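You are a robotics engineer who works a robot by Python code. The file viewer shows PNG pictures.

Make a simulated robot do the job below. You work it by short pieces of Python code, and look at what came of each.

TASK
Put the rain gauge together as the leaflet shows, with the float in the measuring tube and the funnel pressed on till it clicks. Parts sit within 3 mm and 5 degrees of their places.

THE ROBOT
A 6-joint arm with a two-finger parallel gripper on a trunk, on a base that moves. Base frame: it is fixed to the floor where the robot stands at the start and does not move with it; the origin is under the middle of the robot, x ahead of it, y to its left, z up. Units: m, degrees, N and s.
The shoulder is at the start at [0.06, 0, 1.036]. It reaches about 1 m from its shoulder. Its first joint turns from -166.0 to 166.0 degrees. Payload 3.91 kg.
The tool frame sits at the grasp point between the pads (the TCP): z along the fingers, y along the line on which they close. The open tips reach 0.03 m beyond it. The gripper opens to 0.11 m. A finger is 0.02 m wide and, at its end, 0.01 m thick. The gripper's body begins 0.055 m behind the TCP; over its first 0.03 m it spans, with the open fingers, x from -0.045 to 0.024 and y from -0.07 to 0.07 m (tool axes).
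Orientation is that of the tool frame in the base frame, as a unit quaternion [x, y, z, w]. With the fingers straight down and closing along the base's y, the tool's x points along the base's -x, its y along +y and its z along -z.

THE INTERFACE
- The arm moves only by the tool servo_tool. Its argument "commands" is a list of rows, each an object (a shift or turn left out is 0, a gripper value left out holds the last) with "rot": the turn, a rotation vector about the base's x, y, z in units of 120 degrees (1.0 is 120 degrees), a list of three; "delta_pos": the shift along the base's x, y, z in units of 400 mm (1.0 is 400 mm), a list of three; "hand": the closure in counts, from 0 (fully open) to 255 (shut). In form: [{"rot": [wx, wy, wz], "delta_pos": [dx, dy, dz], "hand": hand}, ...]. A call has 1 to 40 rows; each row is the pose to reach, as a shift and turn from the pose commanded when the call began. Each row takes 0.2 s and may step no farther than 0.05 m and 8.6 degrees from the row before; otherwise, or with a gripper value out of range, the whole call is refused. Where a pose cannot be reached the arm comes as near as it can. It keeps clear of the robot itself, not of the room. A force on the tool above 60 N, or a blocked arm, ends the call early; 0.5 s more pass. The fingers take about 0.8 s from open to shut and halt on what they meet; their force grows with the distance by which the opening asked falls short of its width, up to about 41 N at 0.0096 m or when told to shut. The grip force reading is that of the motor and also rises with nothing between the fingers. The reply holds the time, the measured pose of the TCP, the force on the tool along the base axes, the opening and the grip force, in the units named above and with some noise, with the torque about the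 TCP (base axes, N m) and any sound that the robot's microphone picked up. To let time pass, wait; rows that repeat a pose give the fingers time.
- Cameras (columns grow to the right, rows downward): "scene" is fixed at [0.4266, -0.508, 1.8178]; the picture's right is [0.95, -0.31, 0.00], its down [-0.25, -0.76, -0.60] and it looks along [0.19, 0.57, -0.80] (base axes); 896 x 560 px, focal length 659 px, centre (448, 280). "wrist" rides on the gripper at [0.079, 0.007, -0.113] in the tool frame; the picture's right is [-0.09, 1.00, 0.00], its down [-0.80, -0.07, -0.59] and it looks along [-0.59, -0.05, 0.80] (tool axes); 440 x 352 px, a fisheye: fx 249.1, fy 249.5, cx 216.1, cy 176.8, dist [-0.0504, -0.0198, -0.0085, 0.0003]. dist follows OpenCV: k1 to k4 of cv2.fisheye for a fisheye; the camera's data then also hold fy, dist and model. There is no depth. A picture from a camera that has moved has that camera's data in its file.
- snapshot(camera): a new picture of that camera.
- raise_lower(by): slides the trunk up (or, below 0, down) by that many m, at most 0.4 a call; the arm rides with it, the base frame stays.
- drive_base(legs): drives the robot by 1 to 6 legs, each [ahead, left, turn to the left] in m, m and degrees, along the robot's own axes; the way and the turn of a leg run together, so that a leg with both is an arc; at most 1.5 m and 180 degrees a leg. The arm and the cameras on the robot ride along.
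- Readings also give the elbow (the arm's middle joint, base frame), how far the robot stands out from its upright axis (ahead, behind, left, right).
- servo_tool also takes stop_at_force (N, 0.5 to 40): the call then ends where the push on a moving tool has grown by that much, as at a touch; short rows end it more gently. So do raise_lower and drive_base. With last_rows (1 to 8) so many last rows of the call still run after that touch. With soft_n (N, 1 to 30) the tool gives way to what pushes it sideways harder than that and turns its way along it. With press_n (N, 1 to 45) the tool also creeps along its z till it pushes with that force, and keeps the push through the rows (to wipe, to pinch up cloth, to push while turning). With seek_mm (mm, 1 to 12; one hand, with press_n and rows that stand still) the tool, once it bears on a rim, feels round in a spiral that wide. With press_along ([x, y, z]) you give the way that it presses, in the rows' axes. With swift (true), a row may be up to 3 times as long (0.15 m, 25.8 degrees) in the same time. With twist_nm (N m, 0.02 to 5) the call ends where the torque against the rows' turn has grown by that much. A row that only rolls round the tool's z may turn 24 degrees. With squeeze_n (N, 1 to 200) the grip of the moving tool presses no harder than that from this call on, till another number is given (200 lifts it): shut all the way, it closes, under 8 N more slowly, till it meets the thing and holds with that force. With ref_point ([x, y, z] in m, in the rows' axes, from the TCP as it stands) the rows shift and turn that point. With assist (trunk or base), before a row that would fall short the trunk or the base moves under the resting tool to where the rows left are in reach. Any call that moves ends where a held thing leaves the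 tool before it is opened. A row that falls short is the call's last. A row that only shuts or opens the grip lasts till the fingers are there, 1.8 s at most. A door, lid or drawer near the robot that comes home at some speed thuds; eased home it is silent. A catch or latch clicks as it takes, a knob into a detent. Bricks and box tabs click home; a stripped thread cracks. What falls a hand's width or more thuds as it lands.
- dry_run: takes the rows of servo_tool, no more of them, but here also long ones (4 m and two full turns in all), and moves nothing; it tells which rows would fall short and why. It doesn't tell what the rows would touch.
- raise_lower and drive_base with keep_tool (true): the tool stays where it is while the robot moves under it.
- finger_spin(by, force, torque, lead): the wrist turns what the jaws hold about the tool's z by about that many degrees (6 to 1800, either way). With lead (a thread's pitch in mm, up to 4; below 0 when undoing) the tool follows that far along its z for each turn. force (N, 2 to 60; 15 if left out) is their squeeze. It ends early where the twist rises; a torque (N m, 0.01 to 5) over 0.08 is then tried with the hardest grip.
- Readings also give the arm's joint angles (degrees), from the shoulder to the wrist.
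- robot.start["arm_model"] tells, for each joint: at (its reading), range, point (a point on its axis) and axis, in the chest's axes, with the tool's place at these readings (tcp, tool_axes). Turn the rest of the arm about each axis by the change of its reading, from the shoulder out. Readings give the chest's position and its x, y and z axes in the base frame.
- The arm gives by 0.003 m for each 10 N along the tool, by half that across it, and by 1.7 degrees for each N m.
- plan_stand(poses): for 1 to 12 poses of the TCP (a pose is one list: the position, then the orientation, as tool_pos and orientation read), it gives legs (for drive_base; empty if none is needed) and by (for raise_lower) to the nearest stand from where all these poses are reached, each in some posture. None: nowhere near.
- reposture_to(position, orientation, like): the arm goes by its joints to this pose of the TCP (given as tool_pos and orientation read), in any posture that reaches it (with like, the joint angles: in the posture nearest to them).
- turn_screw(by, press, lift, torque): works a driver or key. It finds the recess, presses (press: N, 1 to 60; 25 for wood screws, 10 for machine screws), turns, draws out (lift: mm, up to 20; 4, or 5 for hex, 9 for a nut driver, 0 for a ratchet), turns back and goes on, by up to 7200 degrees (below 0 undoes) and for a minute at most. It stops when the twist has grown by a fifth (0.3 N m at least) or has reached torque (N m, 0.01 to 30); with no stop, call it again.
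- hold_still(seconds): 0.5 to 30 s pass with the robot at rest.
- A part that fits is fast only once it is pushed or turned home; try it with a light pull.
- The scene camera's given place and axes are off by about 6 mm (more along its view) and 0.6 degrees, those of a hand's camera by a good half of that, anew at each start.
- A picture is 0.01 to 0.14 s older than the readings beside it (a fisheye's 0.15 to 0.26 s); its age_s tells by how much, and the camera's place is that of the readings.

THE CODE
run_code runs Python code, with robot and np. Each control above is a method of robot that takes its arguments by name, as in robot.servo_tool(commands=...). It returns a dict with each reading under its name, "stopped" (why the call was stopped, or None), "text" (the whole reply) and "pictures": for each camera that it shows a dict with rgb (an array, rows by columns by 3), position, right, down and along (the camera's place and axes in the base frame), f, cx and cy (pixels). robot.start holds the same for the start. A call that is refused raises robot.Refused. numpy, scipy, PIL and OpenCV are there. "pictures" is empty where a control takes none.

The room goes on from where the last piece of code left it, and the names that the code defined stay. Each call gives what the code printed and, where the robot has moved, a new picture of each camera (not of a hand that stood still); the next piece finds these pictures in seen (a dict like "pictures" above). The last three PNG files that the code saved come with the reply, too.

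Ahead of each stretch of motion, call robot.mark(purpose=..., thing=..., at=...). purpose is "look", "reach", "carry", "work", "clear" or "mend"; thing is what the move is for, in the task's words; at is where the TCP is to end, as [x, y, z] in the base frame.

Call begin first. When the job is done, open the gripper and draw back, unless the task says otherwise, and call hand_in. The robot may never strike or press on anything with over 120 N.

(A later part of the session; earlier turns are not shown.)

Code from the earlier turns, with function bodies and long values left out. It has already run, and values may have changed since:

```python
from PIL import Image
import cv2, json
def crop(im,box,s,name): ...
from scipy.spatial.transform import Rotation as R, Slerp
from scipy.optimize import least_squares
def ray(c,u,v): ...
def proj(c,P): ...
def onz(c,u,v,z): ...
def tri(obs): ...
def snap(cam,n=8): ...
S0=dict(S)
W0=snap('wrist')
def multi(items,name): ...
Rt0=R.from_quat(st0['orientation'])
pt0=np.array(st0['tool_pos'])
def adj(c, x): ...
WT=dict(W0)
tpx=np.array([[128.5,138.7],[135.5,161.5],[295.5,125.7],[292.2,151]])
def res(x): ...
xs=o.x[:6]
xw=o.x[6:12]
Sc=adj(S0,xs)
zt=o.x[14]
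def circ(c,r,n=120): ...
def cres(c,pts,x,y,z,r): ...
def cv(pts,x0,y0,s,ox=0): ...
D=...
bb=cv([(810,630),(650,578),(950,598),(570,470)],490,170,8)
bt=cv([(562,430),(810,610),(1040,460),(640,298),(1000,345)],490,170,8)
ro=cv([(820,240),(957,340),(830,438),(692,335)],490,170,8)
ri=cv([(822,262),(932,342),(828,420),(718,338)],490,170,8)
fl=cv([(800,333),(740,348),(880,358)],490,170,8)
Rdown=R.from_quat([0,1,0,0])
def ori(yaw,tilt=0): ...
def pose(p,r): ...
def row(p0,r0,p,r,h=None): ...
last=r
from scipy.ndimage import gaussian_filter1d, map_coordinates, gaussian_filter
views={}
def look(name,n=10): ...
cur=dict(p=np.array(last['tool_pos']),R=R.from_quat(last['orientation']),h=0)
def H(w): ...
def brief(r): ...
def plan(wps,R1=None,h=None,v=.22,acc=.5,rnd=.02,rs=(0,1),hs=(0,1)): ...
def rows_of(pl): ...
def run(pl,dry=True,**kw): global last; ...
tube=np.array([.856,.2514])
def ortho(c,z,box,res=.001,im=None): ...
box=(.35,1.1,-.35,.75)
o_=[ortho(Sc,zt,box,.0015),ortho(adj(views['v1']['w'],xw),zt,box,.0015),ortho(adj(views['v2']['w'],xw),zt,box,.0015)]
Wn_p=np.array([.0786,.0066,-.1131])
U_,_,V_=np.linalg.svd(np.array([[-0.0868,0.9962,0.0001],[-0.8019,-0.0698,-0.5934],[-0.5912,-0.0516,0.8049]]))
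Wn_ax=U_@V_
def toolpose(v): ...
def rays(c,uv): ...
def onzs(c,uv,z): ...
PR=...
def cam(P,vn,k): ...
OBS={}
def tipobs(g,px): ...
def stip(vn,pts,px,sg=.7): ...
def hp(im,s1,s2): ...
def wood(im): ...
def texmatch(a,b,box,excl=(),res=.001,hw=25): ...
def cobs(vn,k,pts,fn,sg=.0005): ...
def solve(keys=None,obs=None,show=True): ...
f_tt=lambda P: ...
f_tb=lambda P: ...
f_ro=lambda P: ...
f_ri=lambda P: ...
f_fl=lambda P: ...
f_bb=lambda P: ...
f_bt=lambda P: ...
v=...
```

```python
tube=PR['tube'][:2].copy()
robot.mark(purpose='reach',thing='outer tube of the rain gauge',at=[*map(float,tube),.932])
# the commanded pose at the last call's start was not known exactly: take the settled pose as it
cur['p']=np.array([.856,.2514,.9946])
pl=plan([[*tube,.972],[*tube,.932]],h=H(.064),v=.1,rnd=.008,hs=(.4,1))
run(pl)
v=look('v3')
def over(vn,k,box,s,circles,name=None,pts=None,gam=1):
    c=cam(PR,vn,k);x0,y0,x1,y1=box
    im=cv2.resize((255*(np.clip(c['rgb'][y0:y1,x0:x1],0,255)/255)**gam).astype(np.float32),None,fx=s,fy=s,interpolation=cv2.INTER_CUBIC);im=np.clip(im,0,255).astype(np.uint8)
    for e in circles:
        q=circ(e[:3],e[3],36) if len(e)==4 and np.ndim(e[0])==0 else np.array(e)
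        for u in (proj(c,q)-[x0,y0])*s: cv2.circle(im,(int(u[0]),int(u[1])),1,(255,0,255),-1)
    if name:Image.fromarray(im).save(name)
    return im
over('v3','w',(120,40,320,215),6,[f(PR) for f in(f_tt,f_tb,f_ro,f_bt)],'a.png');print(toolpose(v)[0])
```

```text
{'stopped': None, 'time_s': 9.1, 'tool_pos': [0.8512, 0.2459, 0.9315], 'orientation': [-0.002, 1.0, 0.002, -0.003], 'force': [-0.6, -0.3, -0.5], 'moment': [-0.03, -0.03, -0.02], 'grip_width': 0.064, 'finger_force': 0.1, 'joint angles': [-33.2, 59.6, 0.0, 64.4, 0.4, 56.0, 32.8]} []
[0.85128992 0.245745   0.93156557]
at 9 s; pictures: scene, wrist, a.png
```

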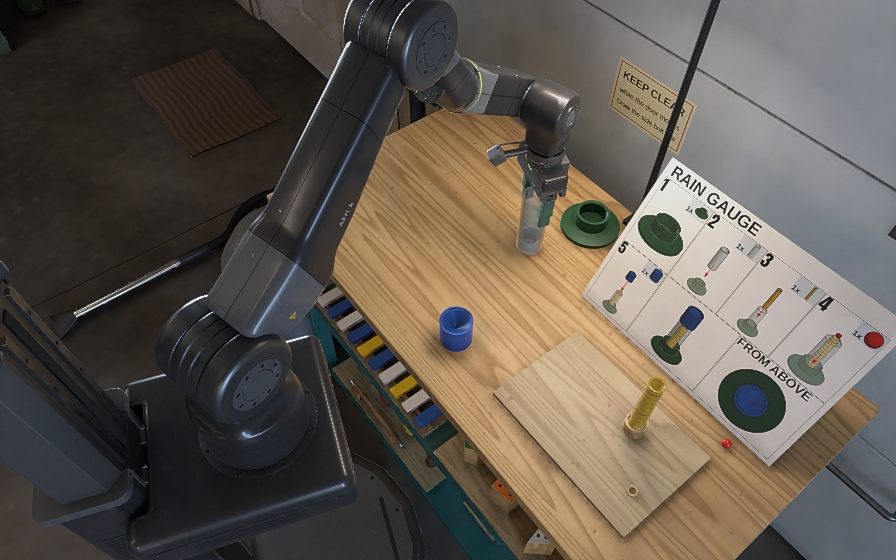

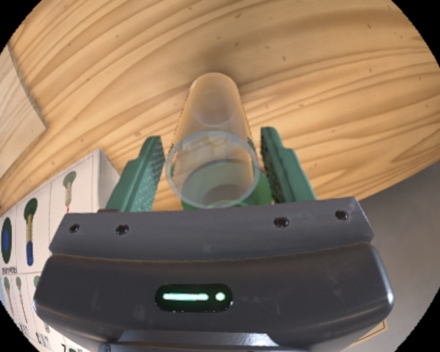

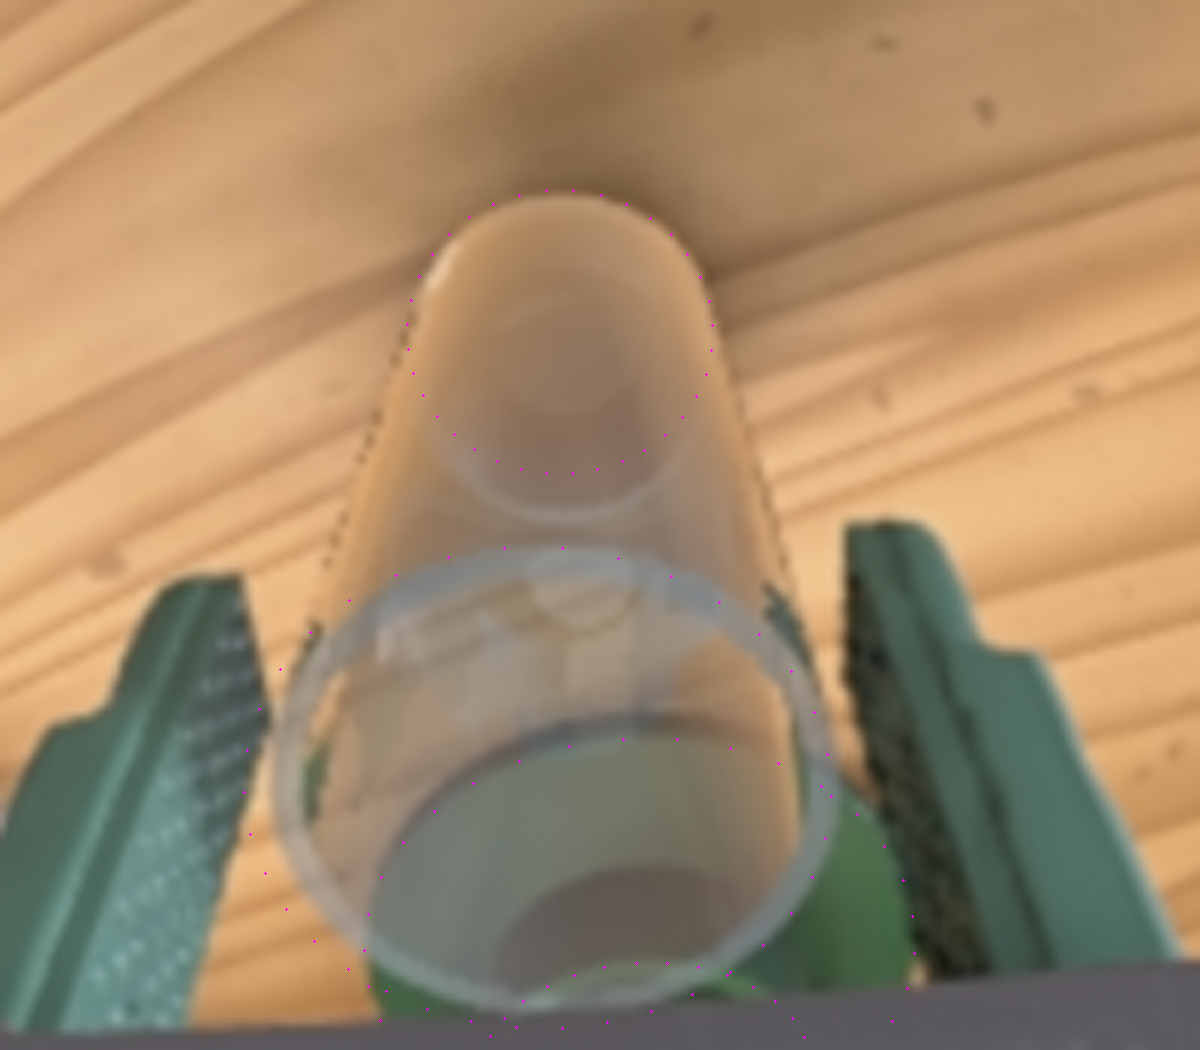

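```python
def cam(P,vn,k):
    c=adj(views[vn][k],P['xw' if k=='w' else 'xs'])
    if k=='w' and 'd_'+vn in P:
        d=P['d_'+vn];tp=toolpose(views[vn])[0];Rd=R.from_rotvec(d[3:])
        c['position']=tp+d[:3]+Rd.apply(c['position']-tp)
        c['right'],c['down'],c['along']=Rd.apply([c['right'],c['down'],c['along']])
    return c
def tpose(P,vn):
    tp,Rm=toolpose(views[vn]);d=P.get('d_'+vn,np.zeros(6));return tp+d[:3],R.from_rotvec(d[3:])*Rm
def stip(vn,pts,px,sg=.7): return lambda P:((proj(cam(P,vn,'s'),tpose(P,vn)[0]+tpose(P,vn)[1].apply(pts))-px)/sg).ravel()
OBS['st0']=stip('v0',[[0,-.0625,.03],[0,.055,.03]],np.array([[90.3,191],[89,142.5]]),1)
OBS['st1']=stip('v1',[[0,-.0625,.03]],np.array([[231.3,135]]),1)
OBS['st2']=stip('v2',[[.01,.0433,.03],[-.01,.0433,.03],[0,-.051,.03]],np.array(cv([(705,337),(802,318),(970,692)],515,135,10,600)))
def addview(vn):
    PR['d_'+vn]=np.zeros(6);OBS['pd_'+vn]=lambda P:P['d_'+vn]/[.001,.001,.001,.003,.003,.003]
for vn in('v1','v2','v3'):addview(vn)
OBS['tip3']=tipobs(.064,np.array(cv([(241,574),(272,722),(846,522),(843,672)],120,40,6)))
for n,p,f in[('tt',[(555,546),(839,780),(272,780),(370,605),(740,600),(770,930),(350,935)],f_tt),('tb',[(565,193),(480,213),(660,220)],f_tb)]:OBS['w3_'+n]=cobs('v3','w',cv(p,120,40,6),f,.0004)
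for it in range(2):
    OBS['tex3']=texmatch(('v0','s'),('v3','w'),(.65,1.1,-.2,.7),[(*tube,.032,.145)])
    OBS['tex23']=texmatch(('v2','w'),('v3','w'),(.65,1.1,-.2,.7),[(*tube,.032,.145)])
    solve(show=it==1)
im=over('v2','w',(150,40,290,215),6,[f(PR) for f in(f_tt,f_tb,f_ro,f_bt)]);im2=over('v3','w',(150,40,290,215),6,[f(PR) for f in(f_tt,f_tb,f_ro,f_bt)]);Image.fromarray(np.hstack([im,im2])).save('a.png')
```

```text
('v0', 's') ('v3', 'w') 111 patches
('v2', 'w') ('v3', 'w') 123 patches
('v0', 's') ('v3', 'w') 111 patches
('v2', 'w') ('v3', 'w') 123 patches
xs [0.0018, -0.0017, 0.0089, -0.0034, 0.0058, 0.005] +- [2.3, 1.8, 2.3, 1.4, 1.7, 1.5]
xw [0.004, 0.001, 0.0006, 0.0018, -0.0027, -0.0035] +- [0.4, 0.6, 0.7, 2.0, 2.0, 1.8]
zt [0.798] +- [1.4]
fw [0.0095, 0.029] +- [0.1, 0.8]
tube [0.8511, 0.2461, 0.1398, 0.0259] +- [1.0, 0.8, 0.6, 0.2]
base [0.9873, 0.2513, 0.044, 0.033, 0.0265, 0.0171, 0.0589, 0.0097] +- [1.3, 0.9, 0.6, 0.3, 0.3, 0.8, 0.3, 0.8]
d_v1 [-0.0007, 0.0002, -0.0001, 0.0005, 0.0001, 0.0016] +- [0.8, 0.9, 0.8, 2.1, 2.1, 1.7]
d_v2 [0.0003, 0.0005, -0.0008, -0.0022, 0.0001, -0.0] +- [0.8, 0.8, 0.9, 1.8, 1.9, 1.7]
d_v3 [-0.0012, -0.0009, 0.0028, -0.0005, 0.0013, 0.0003] +- [0.8, 0.8, 0.9, 1.8, 1.9, 1.7]
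{'prior': 0.9, 'tip0': 0.74, 'tip2': 0.66, 'st0': 0.96, 'st1': 2.05, 'st2': 1.12, 's_tt': 0.89, 's_tb': 0.93, 's_ro': 0.71, 's_ri': 1.1, 's_fl': 0.76, 's_bb': 1.36, 's_bt': 2.14, 'w2_tt': 0.59, 'w2_tb': 0.52, 'w2_ro': 0.71, 'w2_ri': 0.93, 'w2_fl': 0.77, 'w2_bt': 1.28, 'w2_bb': 1.1, 'tex1': 0.32, 'tex2': 0.17, 'pd_v1': 0.38, 'pd_v2': 0.5, 'pd_v3': 1.31, 'tip3': 1.13, 'w3_tt': 0.85, 'w3_tb': 1.7, 'tex3': 0.22, 'tex23': 0.51}
at 9 s; pictures: a.png
```

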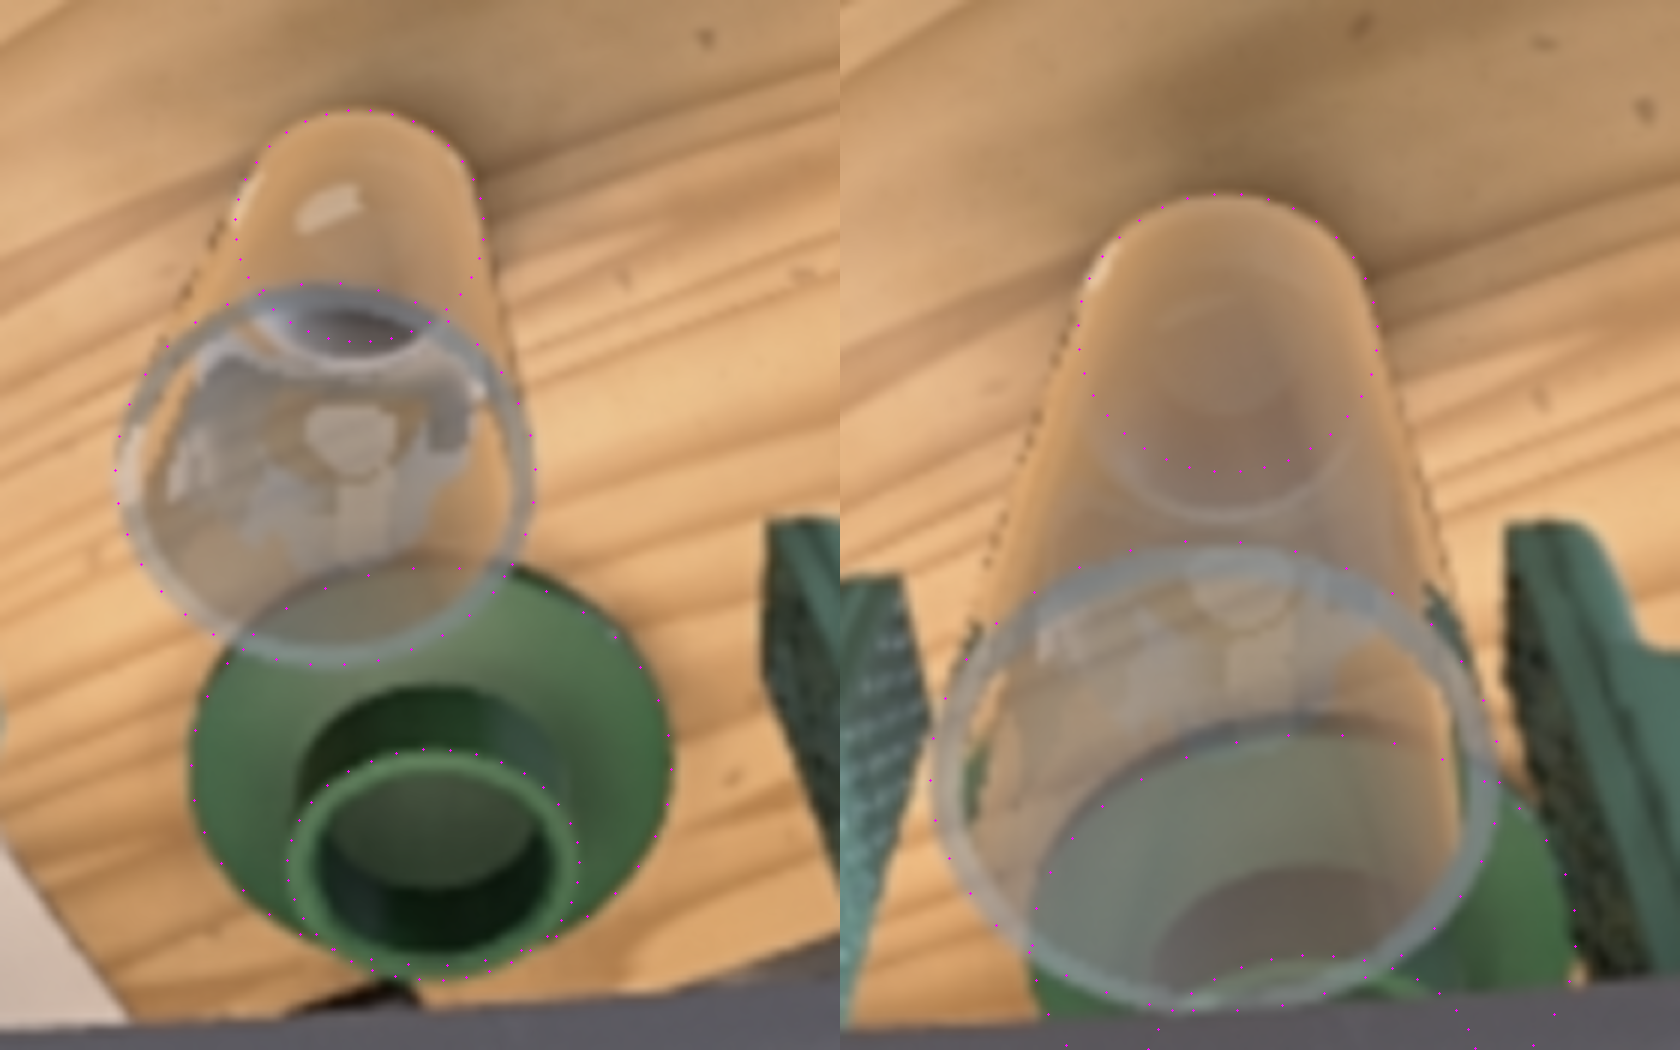

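```python
def still(h,n=1): return [(cur['p'].copy(),cur['R'],h)]*n
run(still(255,2),dry=False,squeeze_n=30)
v=look('v4');print(toolpose(v)[0],(toolpose(v)[1]*Rdown.inv()).as_rotvec(degrees=True),v['w']['age_s'])
def addview(vn,sp=.0004,sr=.001):
    PR['d_'+vn]=np.zeros(6);OBS['pd_'+vn]=lambda P:P['d_'+vn]/[sp,sp,sp,sr,sr,sr]
for vn in('v1','v2','v3'):addview(vn,.004,.006)
addview('v4')
for it in range(2):
    OBS['tex4']=texmatch(('v0','s'),('v4','w'),(.65,1.1,-.2,.7),[(*tube,.032,.145)])
    OBS['tex34']=texmatch(('v3','w'),('v4','w'),(.65,1.1,-.2,.7),[(*tube,.032,.145)])
    solve(show=it==1)
over('v4','w',(120,40,320,215),6,[f(PR) for f in(f_tt,f_tb,f_ro,f_bt)],'a.png')
tp,Rm=tpose(PR,'v4')
over('v4','s',(500,160,630,270),9,[f(PR) for f in(f_tt,f_tb,f_ro,f_bt)]+[tp+Rm.apply([[a*.01,-.036,.03] for a in(-1,0,1)])],'b.png');
```

```text
{'stopped': None, 'time_s': 10.5, 'tool_pos': [0.851, 0.2464, 0.9317], 'orientation': [-0.002, 1.0, -0.001, 0.0], 'force': [-0.5, 0.0, -1.1], 'moment': [-0.03, 0.01, 0.03], 'grip_width': 0.0513, 'finger_force': 27.8, 'joint angles': [-33.3, 59.6, 0.0, 64.5, -0.1, 55.9, 33.2]} []
[0.85168002 0.24685654 0.93061628] [-0.04873536 -0.0806293   0.18398796] 0.242
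('v0', 's') ('v4', 'w') 110 patches
('v3', 'w') ('v4', 'w') 135 patches
('v0', 's') ('v4', 'w') 112 patches
('v3', 'w') ('v4', 'w') 138 patches
xs [0.0025, -0.0012, 0.0072, -0.0031, 0.0056, 0.005] +- [2.3, 1.7, 2.3, 1.3, 1.7, 1.5]
xw [0.0042, 0.0012, 0.0006, 0.0025, -0.004, -0.0038] +- [0.3, 0.5, 0.7, 1.7, 1.6, 1.7]
zt [0.796] +- [1.1]
fw [0.0094, 0.0289] +- [0.1, 0.8]
tube [0.8526, 0.2475, 0.1403, 0.026] +- [0.6, 0.5, 0.6, 0.2]
base [0.9892, 0.2527, 0.0442, 0.0331, 0.0266, 0.0172, 0.0591, 0.0098] +- [0.9, 0.6, 0.6, 0.3, 0.3, 0.8, 0.3, 0.8]
d_v1 [-0.0014, 0.0022, -0.0007, 0.0016, -0.0015, 0.002] +- [1.2, 1.5, 1.4, 2.3, 2.9, 1.6]
d_v2 [0.0016, 0.0018, -0.0017, -0.0009, -0.0005, 0.0005] +- [0.5, 0.5, 0.5, 1.3, 1.8, 1.0]
d_v3 [0.0001, 0.0004, 0.0017, 0.0007, 0.0006, 0.0008] +- [0.5, 0.5, 0.4, 1.2, 1.5, 1.0]
d_v4 [-0.0002, -0.0001, 0.0001, -0.0003, 0.0002, 0.0001] +- [0.4, 0.4, 0.4, 1.0, 1.0, 0.9]
{'prior': 0.92, 'tip0': 0.74, 'tip2': 0.66, 'st0': 0.78, 'st1': 2.32, 'st2': 1.29, 's_tt': 0.87, 's_tb': 0.94, 's_ro': 0.72, 's_ri': 1.1, 's_fl': 0.76, 's_bb': 1.39, 's_bt': 2.16, 'w2_tt': 0.59, 'w2_tb': 0.56, 'w2_ro': 0.71, 'w2_ri': 0.93, 'w2_fl': 0.78, 'w2_bt': 1.29, 'w2_bb': 1.12, 'tex1': 0.32, 'tex2': 0.17, 'pd_v1': 0.34, 'pd_v2': 0.31, 'pd_v3': 0.2, 'tip3': 1.14, 'w3_tt': 0.85, 'w3_tb': 1.71, 'tex3': 0.22, 'tex23': 0.51, 'pd_v4': 0.26, 'tex4': 0.18, 'tex34': 0.3}
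at 11 s; pictures: scene, wrist, a.png, b.png
```

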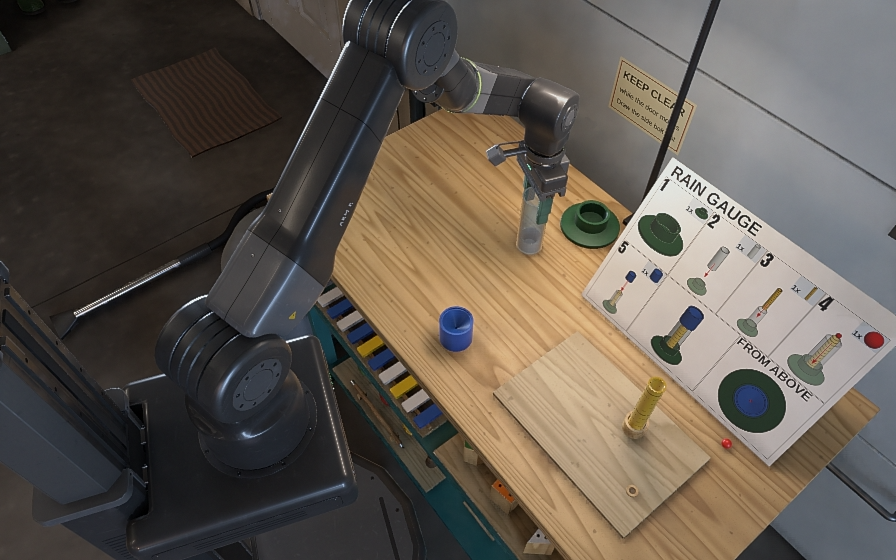

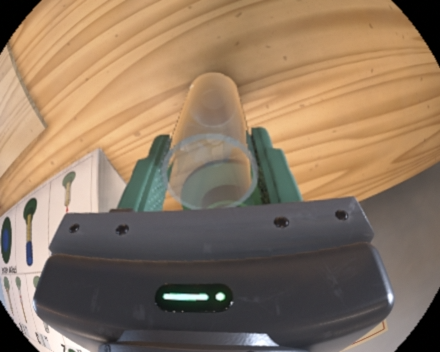

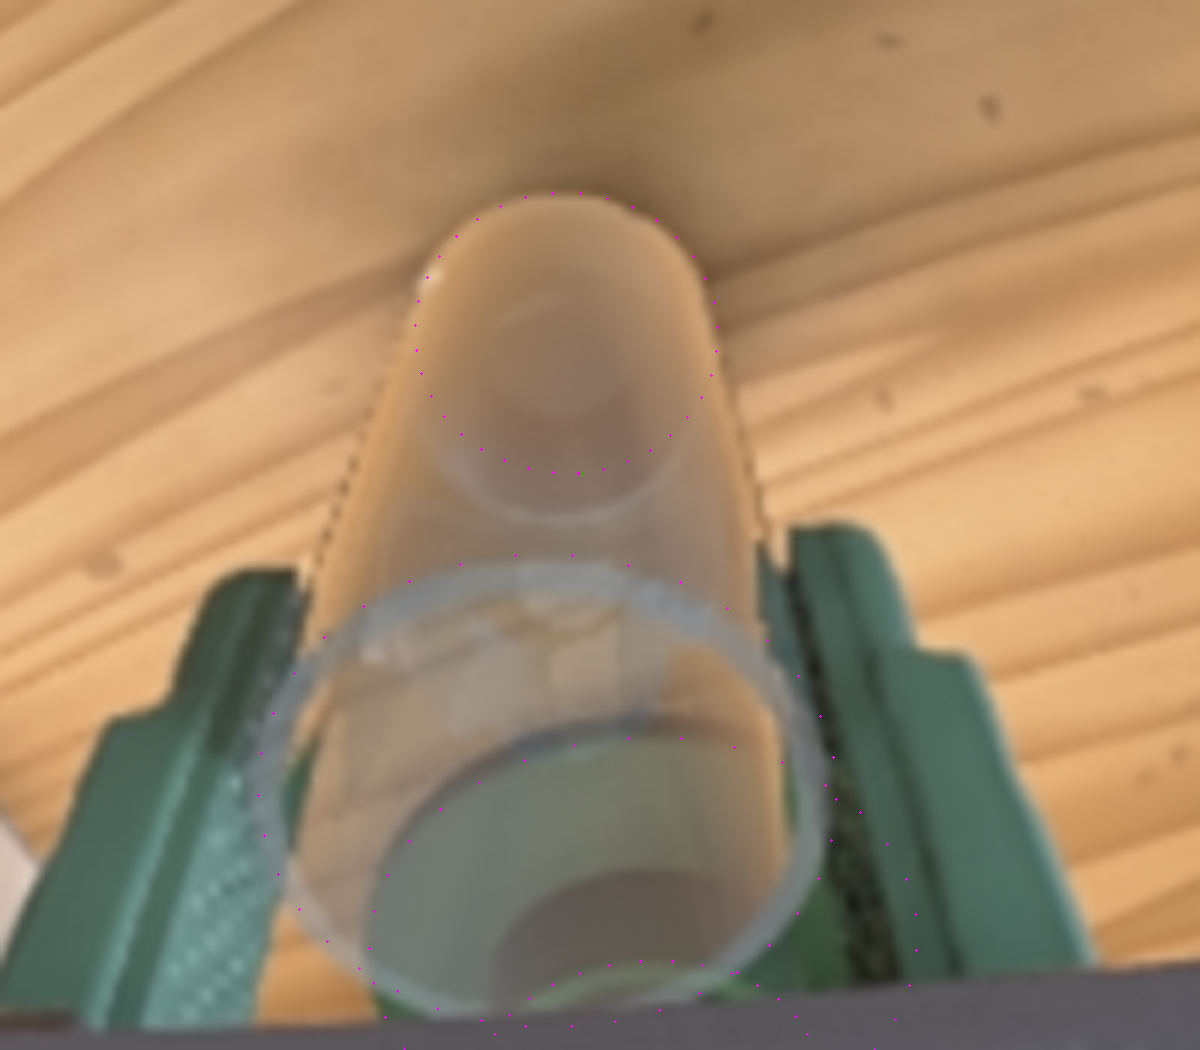

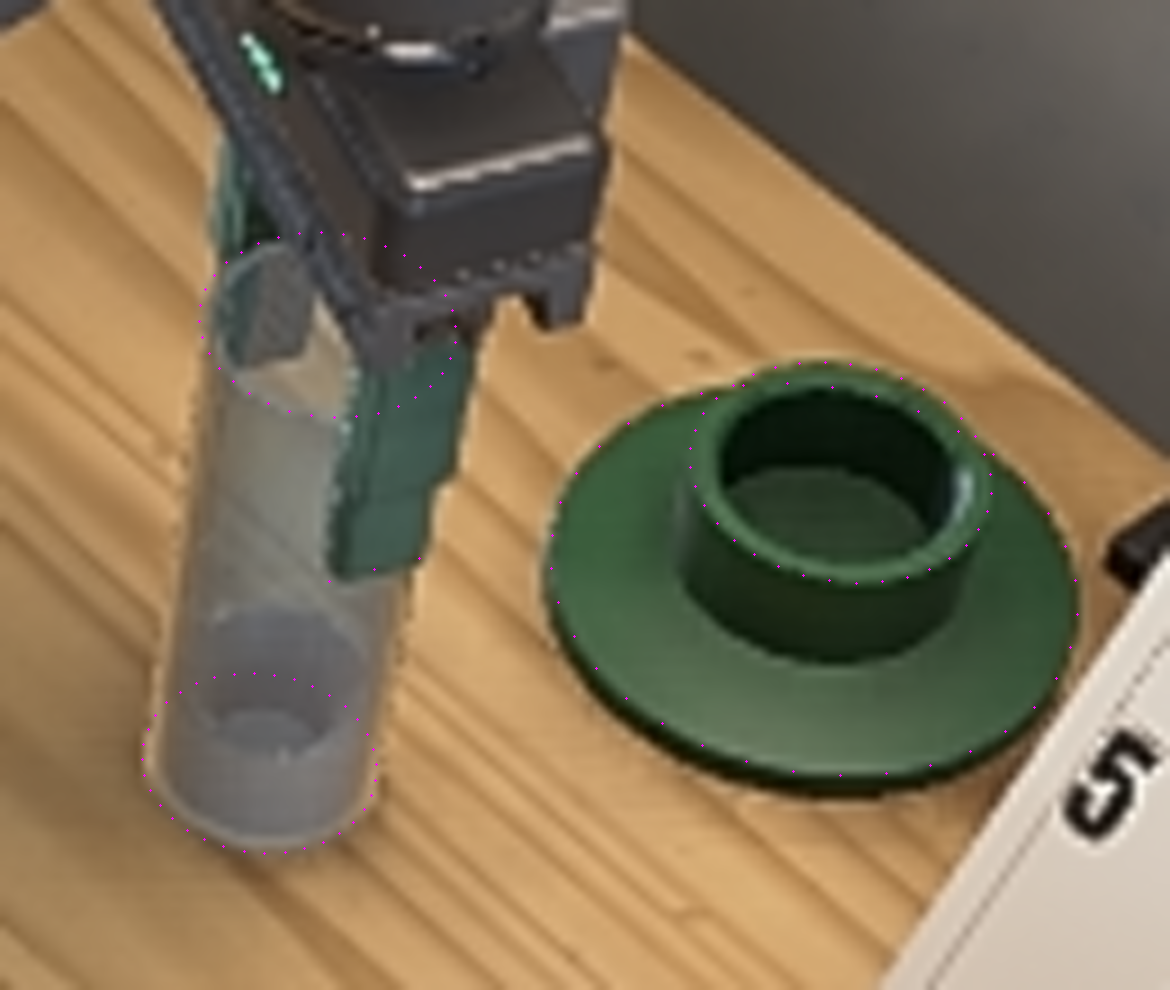

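```python
g_tube=cur['p'].copy()
tgt=g_tube+[.1364,.0057,.050]
robot.mark(purpose='carry',thing='outer tube into the base',at=[float(tgt[0]),float(tgt[1]),.949])
pl=plan([g_tube+[0,0,.072],tgt+[-.01,0,.022],tgt],v=.15,acc=.35,rnd=.015)
run(pl+[pl[-1]]*2)
v=look('v5');addview('v5',.0007,.0015);print(cur['p'],toolpose(v)[0],(toolpose(v)[1]*Rdown.inv()).as_rotvec(degrees=True))
for it in range(2):
    OBS['tex5']=texmatch(('v0','s'),('v5','w'),(.75,1.1,-.2,.7),[(*tube,.032,.145),(*PR['base'][:2],.04,.2)])
    OBS['tex45']=texmatch(('v4','w'),('v5','w'),(.75,1.1,-.2,.7),[(*tube,.032,.145),(*PR['base'][:2],.04,.2)])
    solve(show=it==1)
tp4,R4=tpose(PR,'v4');tp,Rm=tpose(PR,'v5')
tb_tool=R4.inv().apply(np.array(f_tb(PR)[:3])+[0,-.0007,0]-tp4);tbw=tp+Rm.apply(tb_tool);print(tb_tool,tbw)
over('v5','w',(150,20,280,150),9,[f(PR) for f in(f_ro,f_bt)]+[(*tbw,.026)],'a.png',gam=.8)
over('v5','s',(545,150,645,260),10,[f(PR) for f in(f_ro,f_bt)]+[(*tbw,.026)],'b.png',gam=.8);
```

```text
{'stopped': None, 'time_s': 13.0, 'tool_pos': [0.9861, 0.2511, 0.9829], 'orientation': [-0.002, 1.0, -0.001, -0.001], 'force': [0.4, -0.2, -0.7], 'moment': [0.0, 0.01, 0.01], 'grip_width': 0.0513, 'finger_force': 26.7, 'joint angles': [-27.9, 72.2, 0.0, 27.5, 0.0, 80.2, 27.7]} []
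[0.98702747 0.25146954 0.982     ] [0.98700632 0.25242461 0.98126675] [-0.10864917 -0.03959673  0.24696248]
('v0', 's') ('v5', 'w') 40 patches
('v4', 'w') ('v5', 'w') 38 patches
('v0', 's') ('v5', 'w') 41 patches
('v4', 'w') ('v5', 'w') 41 patches
xs [0.0032, -0.0014, 0.0076, -0.0032, 0.005, 0.0048] +- [2.2, 1.6, 2.1, 1.2, 1.6, 1.4]
xw [0.0042, 0.0013, 0.0006, 0.0031, -0.0038, -0.0038] +- [0.3, 0.5, 0.7, 1.6, 1.5, 1.6]
zt [0.7959] +- [1.1]
fw [0.0094, 0.0289] +- [0.1, 0.8]
tube [0.8525, 0.2476, 0.1403, 0.026] +- [0.6, 0.5, 0.5, 0.2]
base [0.989, 0.2528, 0.0442, 0.0331, 0.0266, 0.0172, 0.059, 0.0097] +- [0.8, 0.6, 0.6, 0.3, 0.3, 0.8, 0.3, 0.8]
d_v1 [-0.0013, 0.0022, -0.0008, 0.0013, -0.0017, 0.0023] +- [1.2, 1.5, 1.4, 2.2, 2.9, 1.6]
d_v2 [0.0016, 0.0019, -0.002, -0.001, -0.0007, 0.0008] +- [0.5, 0.5, 0.4, 1.2, 1.8, 1.0]
d_v3 [0.0001, 0.0005, 0.0015, 0.0006, 0.0005, 0.0011] +- [0.4, 0.4, 0.4, 1.1, 1.5, 0.9]
d_v4 [-0.0002, 0.0, -0.0001, -0.0005, 0.0002, 0.0004] +- [0.4, 0.4, 0.4, 0.9, 0.9, 0.9]
d_v5 [-0.0, -0.0002, 0.0008, 0.0003, 0.0001, -0.0008] +- [0.5, 0.5, 0.5, 1.2, 1.4, 1.0]
{'prior': 0.93, 'tip0': 0.74, 'tip2': 0.67, 'st0': 0.82, 'st1': 2.32, 'st2': 1.26, 's_tt': 0.9, 's_tb': 0.93, 's_ro': 0.71, 's_ri': 1.1, 's_fl': 0.77, 's_bb': 1.36, 's_bt': 2.15, 'w2_tt': 0.58, 'w2_tb': 0.59, 'w2_ro': 0.72, 'w2_ri': 0.94, 'w2_fl': 0.78, 'w2_bt': 1.28, 'w2_bb': 1.11, 'tex1': 0.32, 'tex2': 0.17, 'pd_v1': 0.35, 'pd_v2': 0.34, 'pd_v3': 0.18, 'tip3': 1.14, 'w3_tt': 0.88, 'w3_tb': 1.74, 'tex3': 0.22, 'tex23': 0.51, 'pd_v4': 0.35, 'tex4': 0.17, 'tex34': 0.3, 'pd_v5': 0.55, 'tex5': 0.12, 'tex45': 0.14}
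[-0.00088148  0.00016404  0.13355999] [0.98793124 0.25220113 0.84853463]
at 13 s; pictures: scene, wrist, a.png, b.png
```

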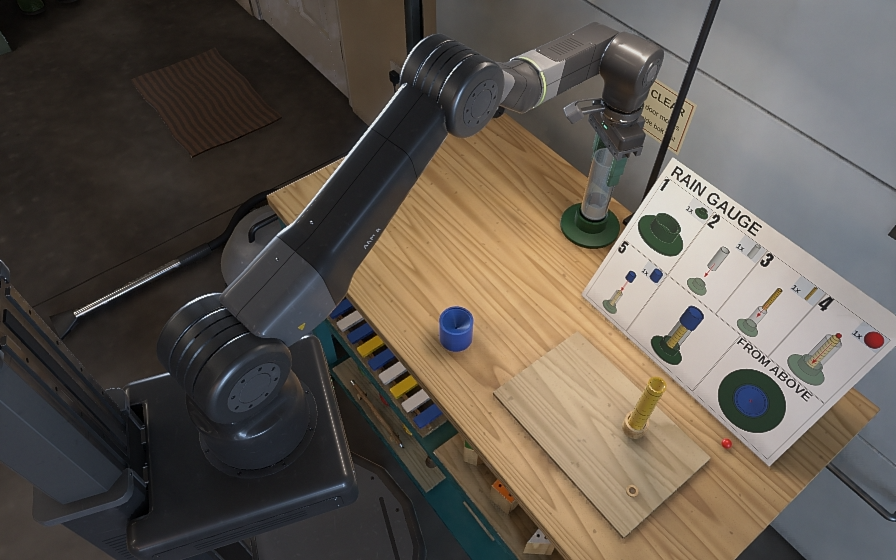

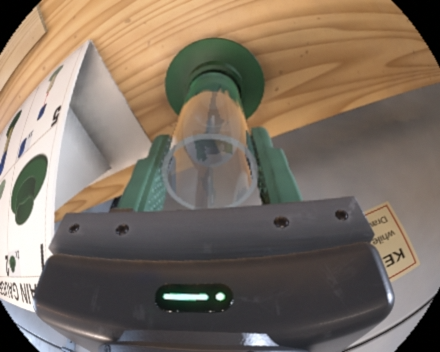

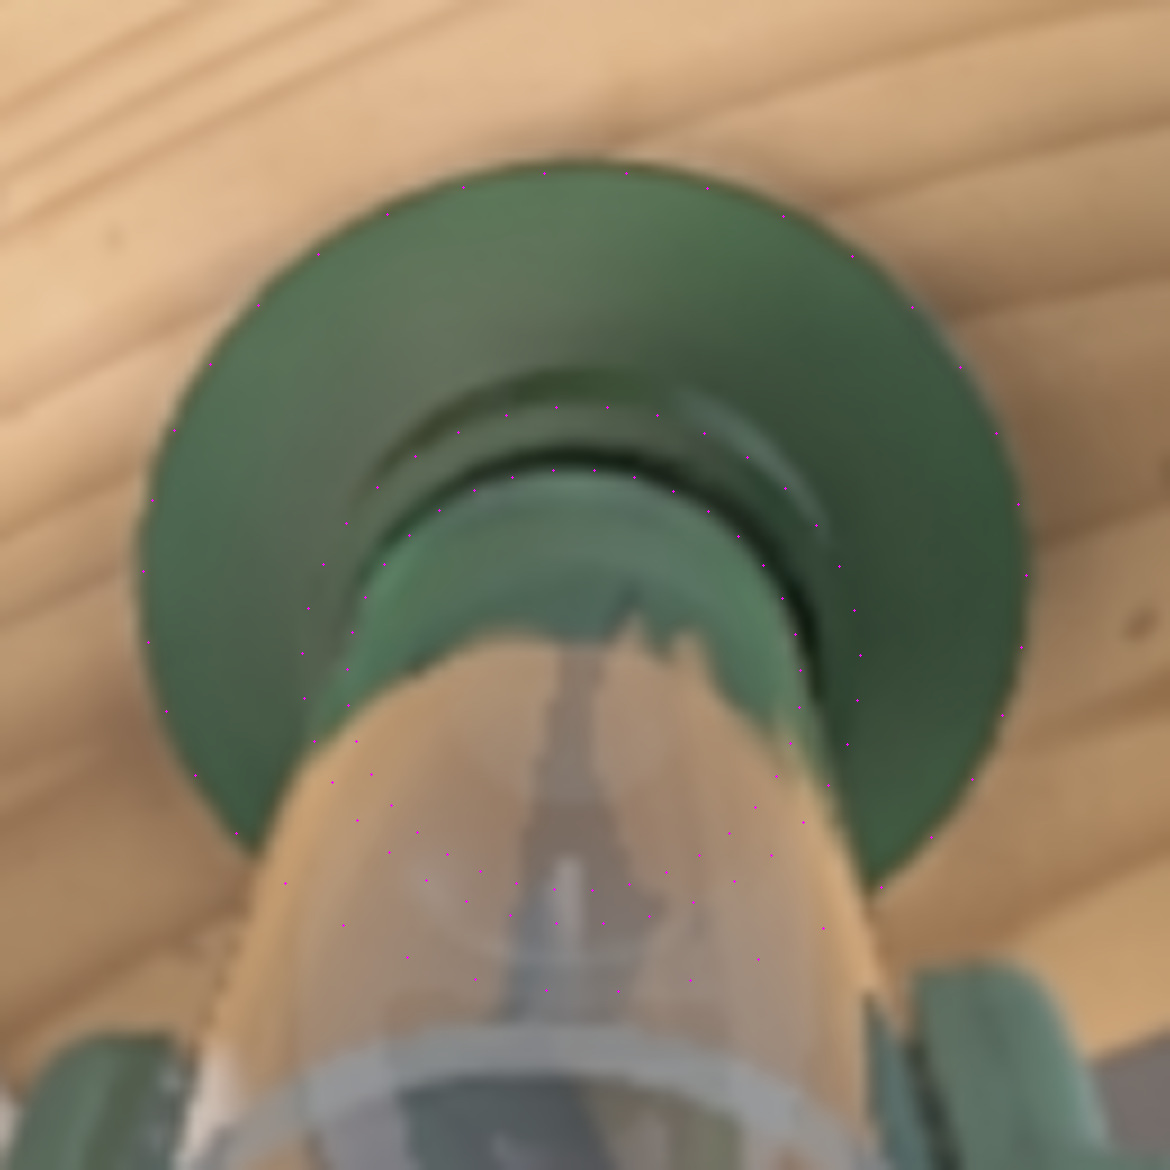

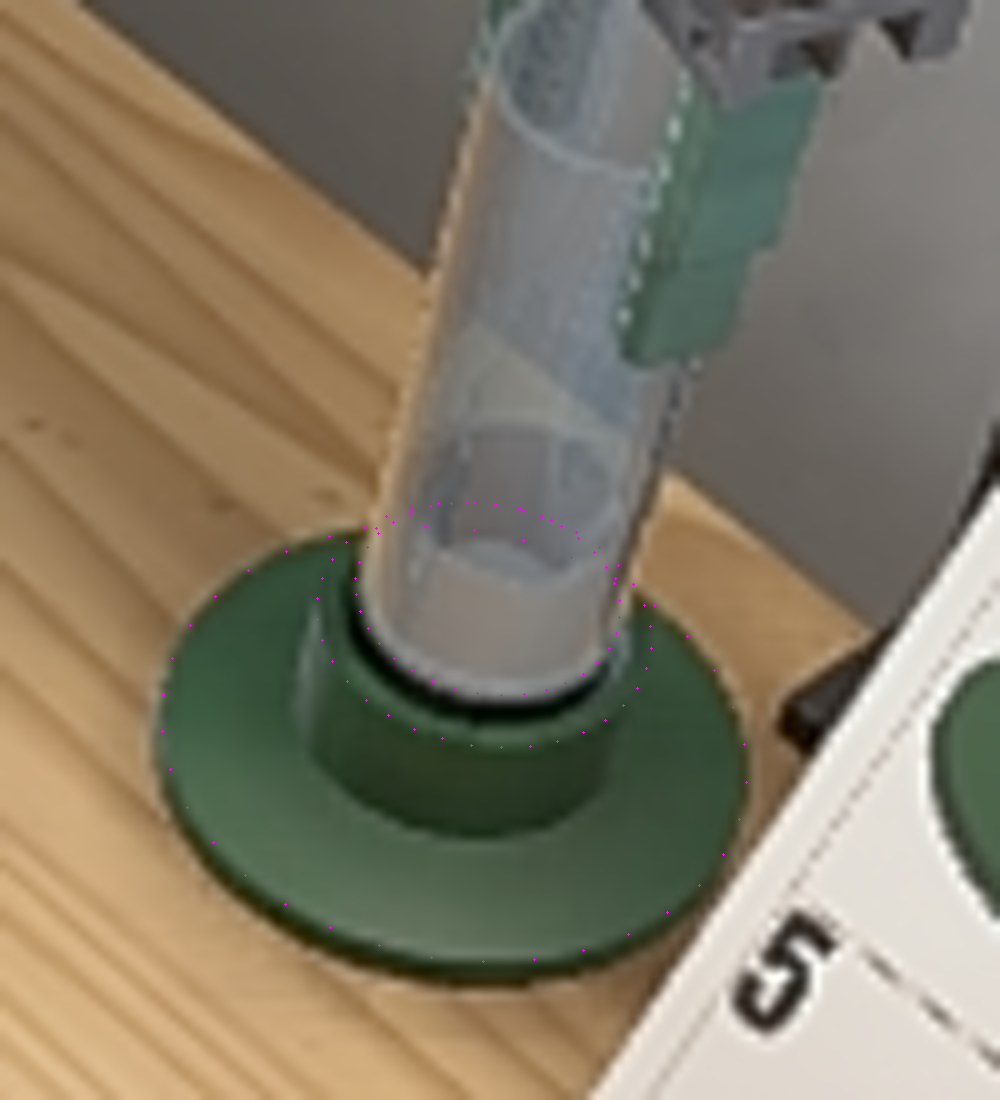

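```python
def line(p1,step=.004,first=None):
    p0=cur['p'] if first is None else np.array(first);n=int(np.ceil(np.linalg.norm(np.array(p1)-p0)/step))
    return ([] if first is None else [(p0,cur['R'],None)])+[(p0+(np.array(p1)-p0)*(i+1)/n,cur['R'],None) for i in range(n)]
a=cur['p']+[.0005,.0006,-.003]
r=run(line([a[0],a[1],.940],first=a),stop_at_force=8);print(r['text'])
```

```text
{'stopped': "stopped in row 11: the force on the tool changed by as much as was asked; the commanded pose now lies on the row's line, as far along as the tool got", 'time_s': 15.9, 'tool_pos': [0.9874, 0.2516, 0.9485], 'orientation': [-0.003, 1.0, -0.001, -0.003], 'force': [-2.2, 0.0, 0.6], 'moment': [-0.02, 0.11, -0.03], 'grip_width': 0.0513, 'finger_force': 27.1, 'joint angles': [-27.9, 75.0, 0.0, 27.2, 0.1, 78.0, 27.7]} []
time_s: 15.9
tool_pos: [0.9874, 0.2516, 0.9485]
orientation: [-0.003, 1.0, -0.001, -0.003]
force: [-2.2, 0.0, 0.6]
moment: [-0.02, 0.11, -0.03]
grip_width: 0.0513
finger_force: 27.1
joint angles: [-27.9, 75.0, 0.0, 27.2, 0.1, 78.0, 27.7]
elbow: [0.6558, 0.1493, 1.2828]
joints allow a turn about the tool's z of: [140.0, -200.0]
trunk travel left (down, up): [-0.536, 0.004]
robot x, y, heading: [0.2403, -0.043, 0.0]
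stands out: [0.798, 0.28, 0.399, 0.28]
chest position: [0.241, -0.0383, 1.121]
chest axes: [[1.0, 0.0015, -0.0018], [-0.0015, 1.0, -0.0012], [0.0018, 0.0012, 1.0]]
stopped in row 11: the force on the tool changed by as much as was asked; the commanded pose now lies on the row's line, as far along as the tool got
at 16 s; pictures: scene, wrist
```

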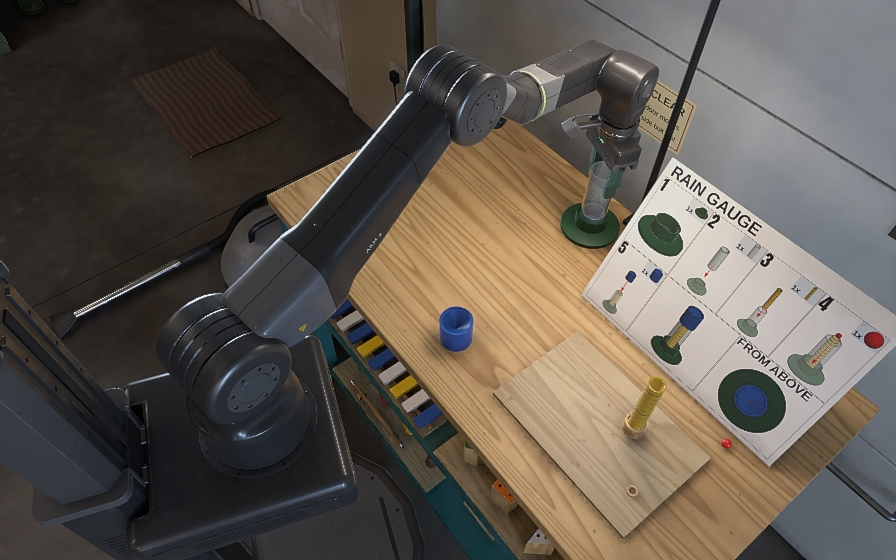

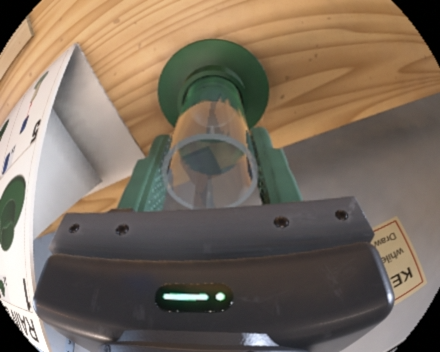

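```python
v=look('v6')
robot.mark(purpose='work',thing='press the outer tube home in the base',at=[.9874,.2516,.948])
r=run(still(None,5),dry=False,press_n=20);print(r['text'])
v=look('v7');print(toolpose(views['v6'])[0],toolpose(v)[0])
multi([(views[k]['w']['rgb'],(150,30,280,215),5) for k in('v6','v7')],'a.png')
multi([(views[k]['s']['rgb'],(550,140,640,260),8) for k in('v6','v7')],'b.png')
```

```text
{'stopped': None, 'time_s': 17.0, 'tool_pos': [0.9871, 0.2515, 0.9484], 'orientation': [-0.002, 1.0, -0.001, -0.001], 'force': [-2.3, 1.0, 19.8], 'moment': [-0.06, 0.25, -0.02], 'grip_width': 0.0513, 'finger_force': 27.3, 'joint angles': [-27.9, 75.3, 0.0, 26.9, 0.1, 77.9, 27.7]} []
time_s: 17.0
tool_pos: [0.9871, 0.2515, 0.9484]
orientation: [-0.002, 1.0, -0.001, -0.001]
force: [-2.3, 1.0, 19.8]
mean force: [-2.06, 0.83, 14.93]
moment: [-0.06, 0.25, -0.02]
grip_width: 0.0513
finger_force: 27.3
joint angles: [-27.9, 75.3, 0.0, 26.9, 0.1, 77.9, 27.7]
elbow: [0.6552, 0.1512, 1.2797]
joints allow a turn about the tool's z of: [140.0, -200.0]
trunk travel left (down, up): [-0.536, 0.004]
robot x, y, heading: [0.2403, -0.043, 0.0]
stands out: [0.797, 0.28, 0.399, 0.28]
chest position: [0.2402, -0.0386, 1.1208]
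chest axes: [[1.0, 0.0017, -0.0001], [-0.0017, 1.0, -0.0007], [0.0001, 0.0007, 1.0]]
[0.98871551 0.25241176 0.94855839] [0.98824909 0.25335253 0.94668083]
at 17 s; pictures: scene, wrist, a.png, b.png
```

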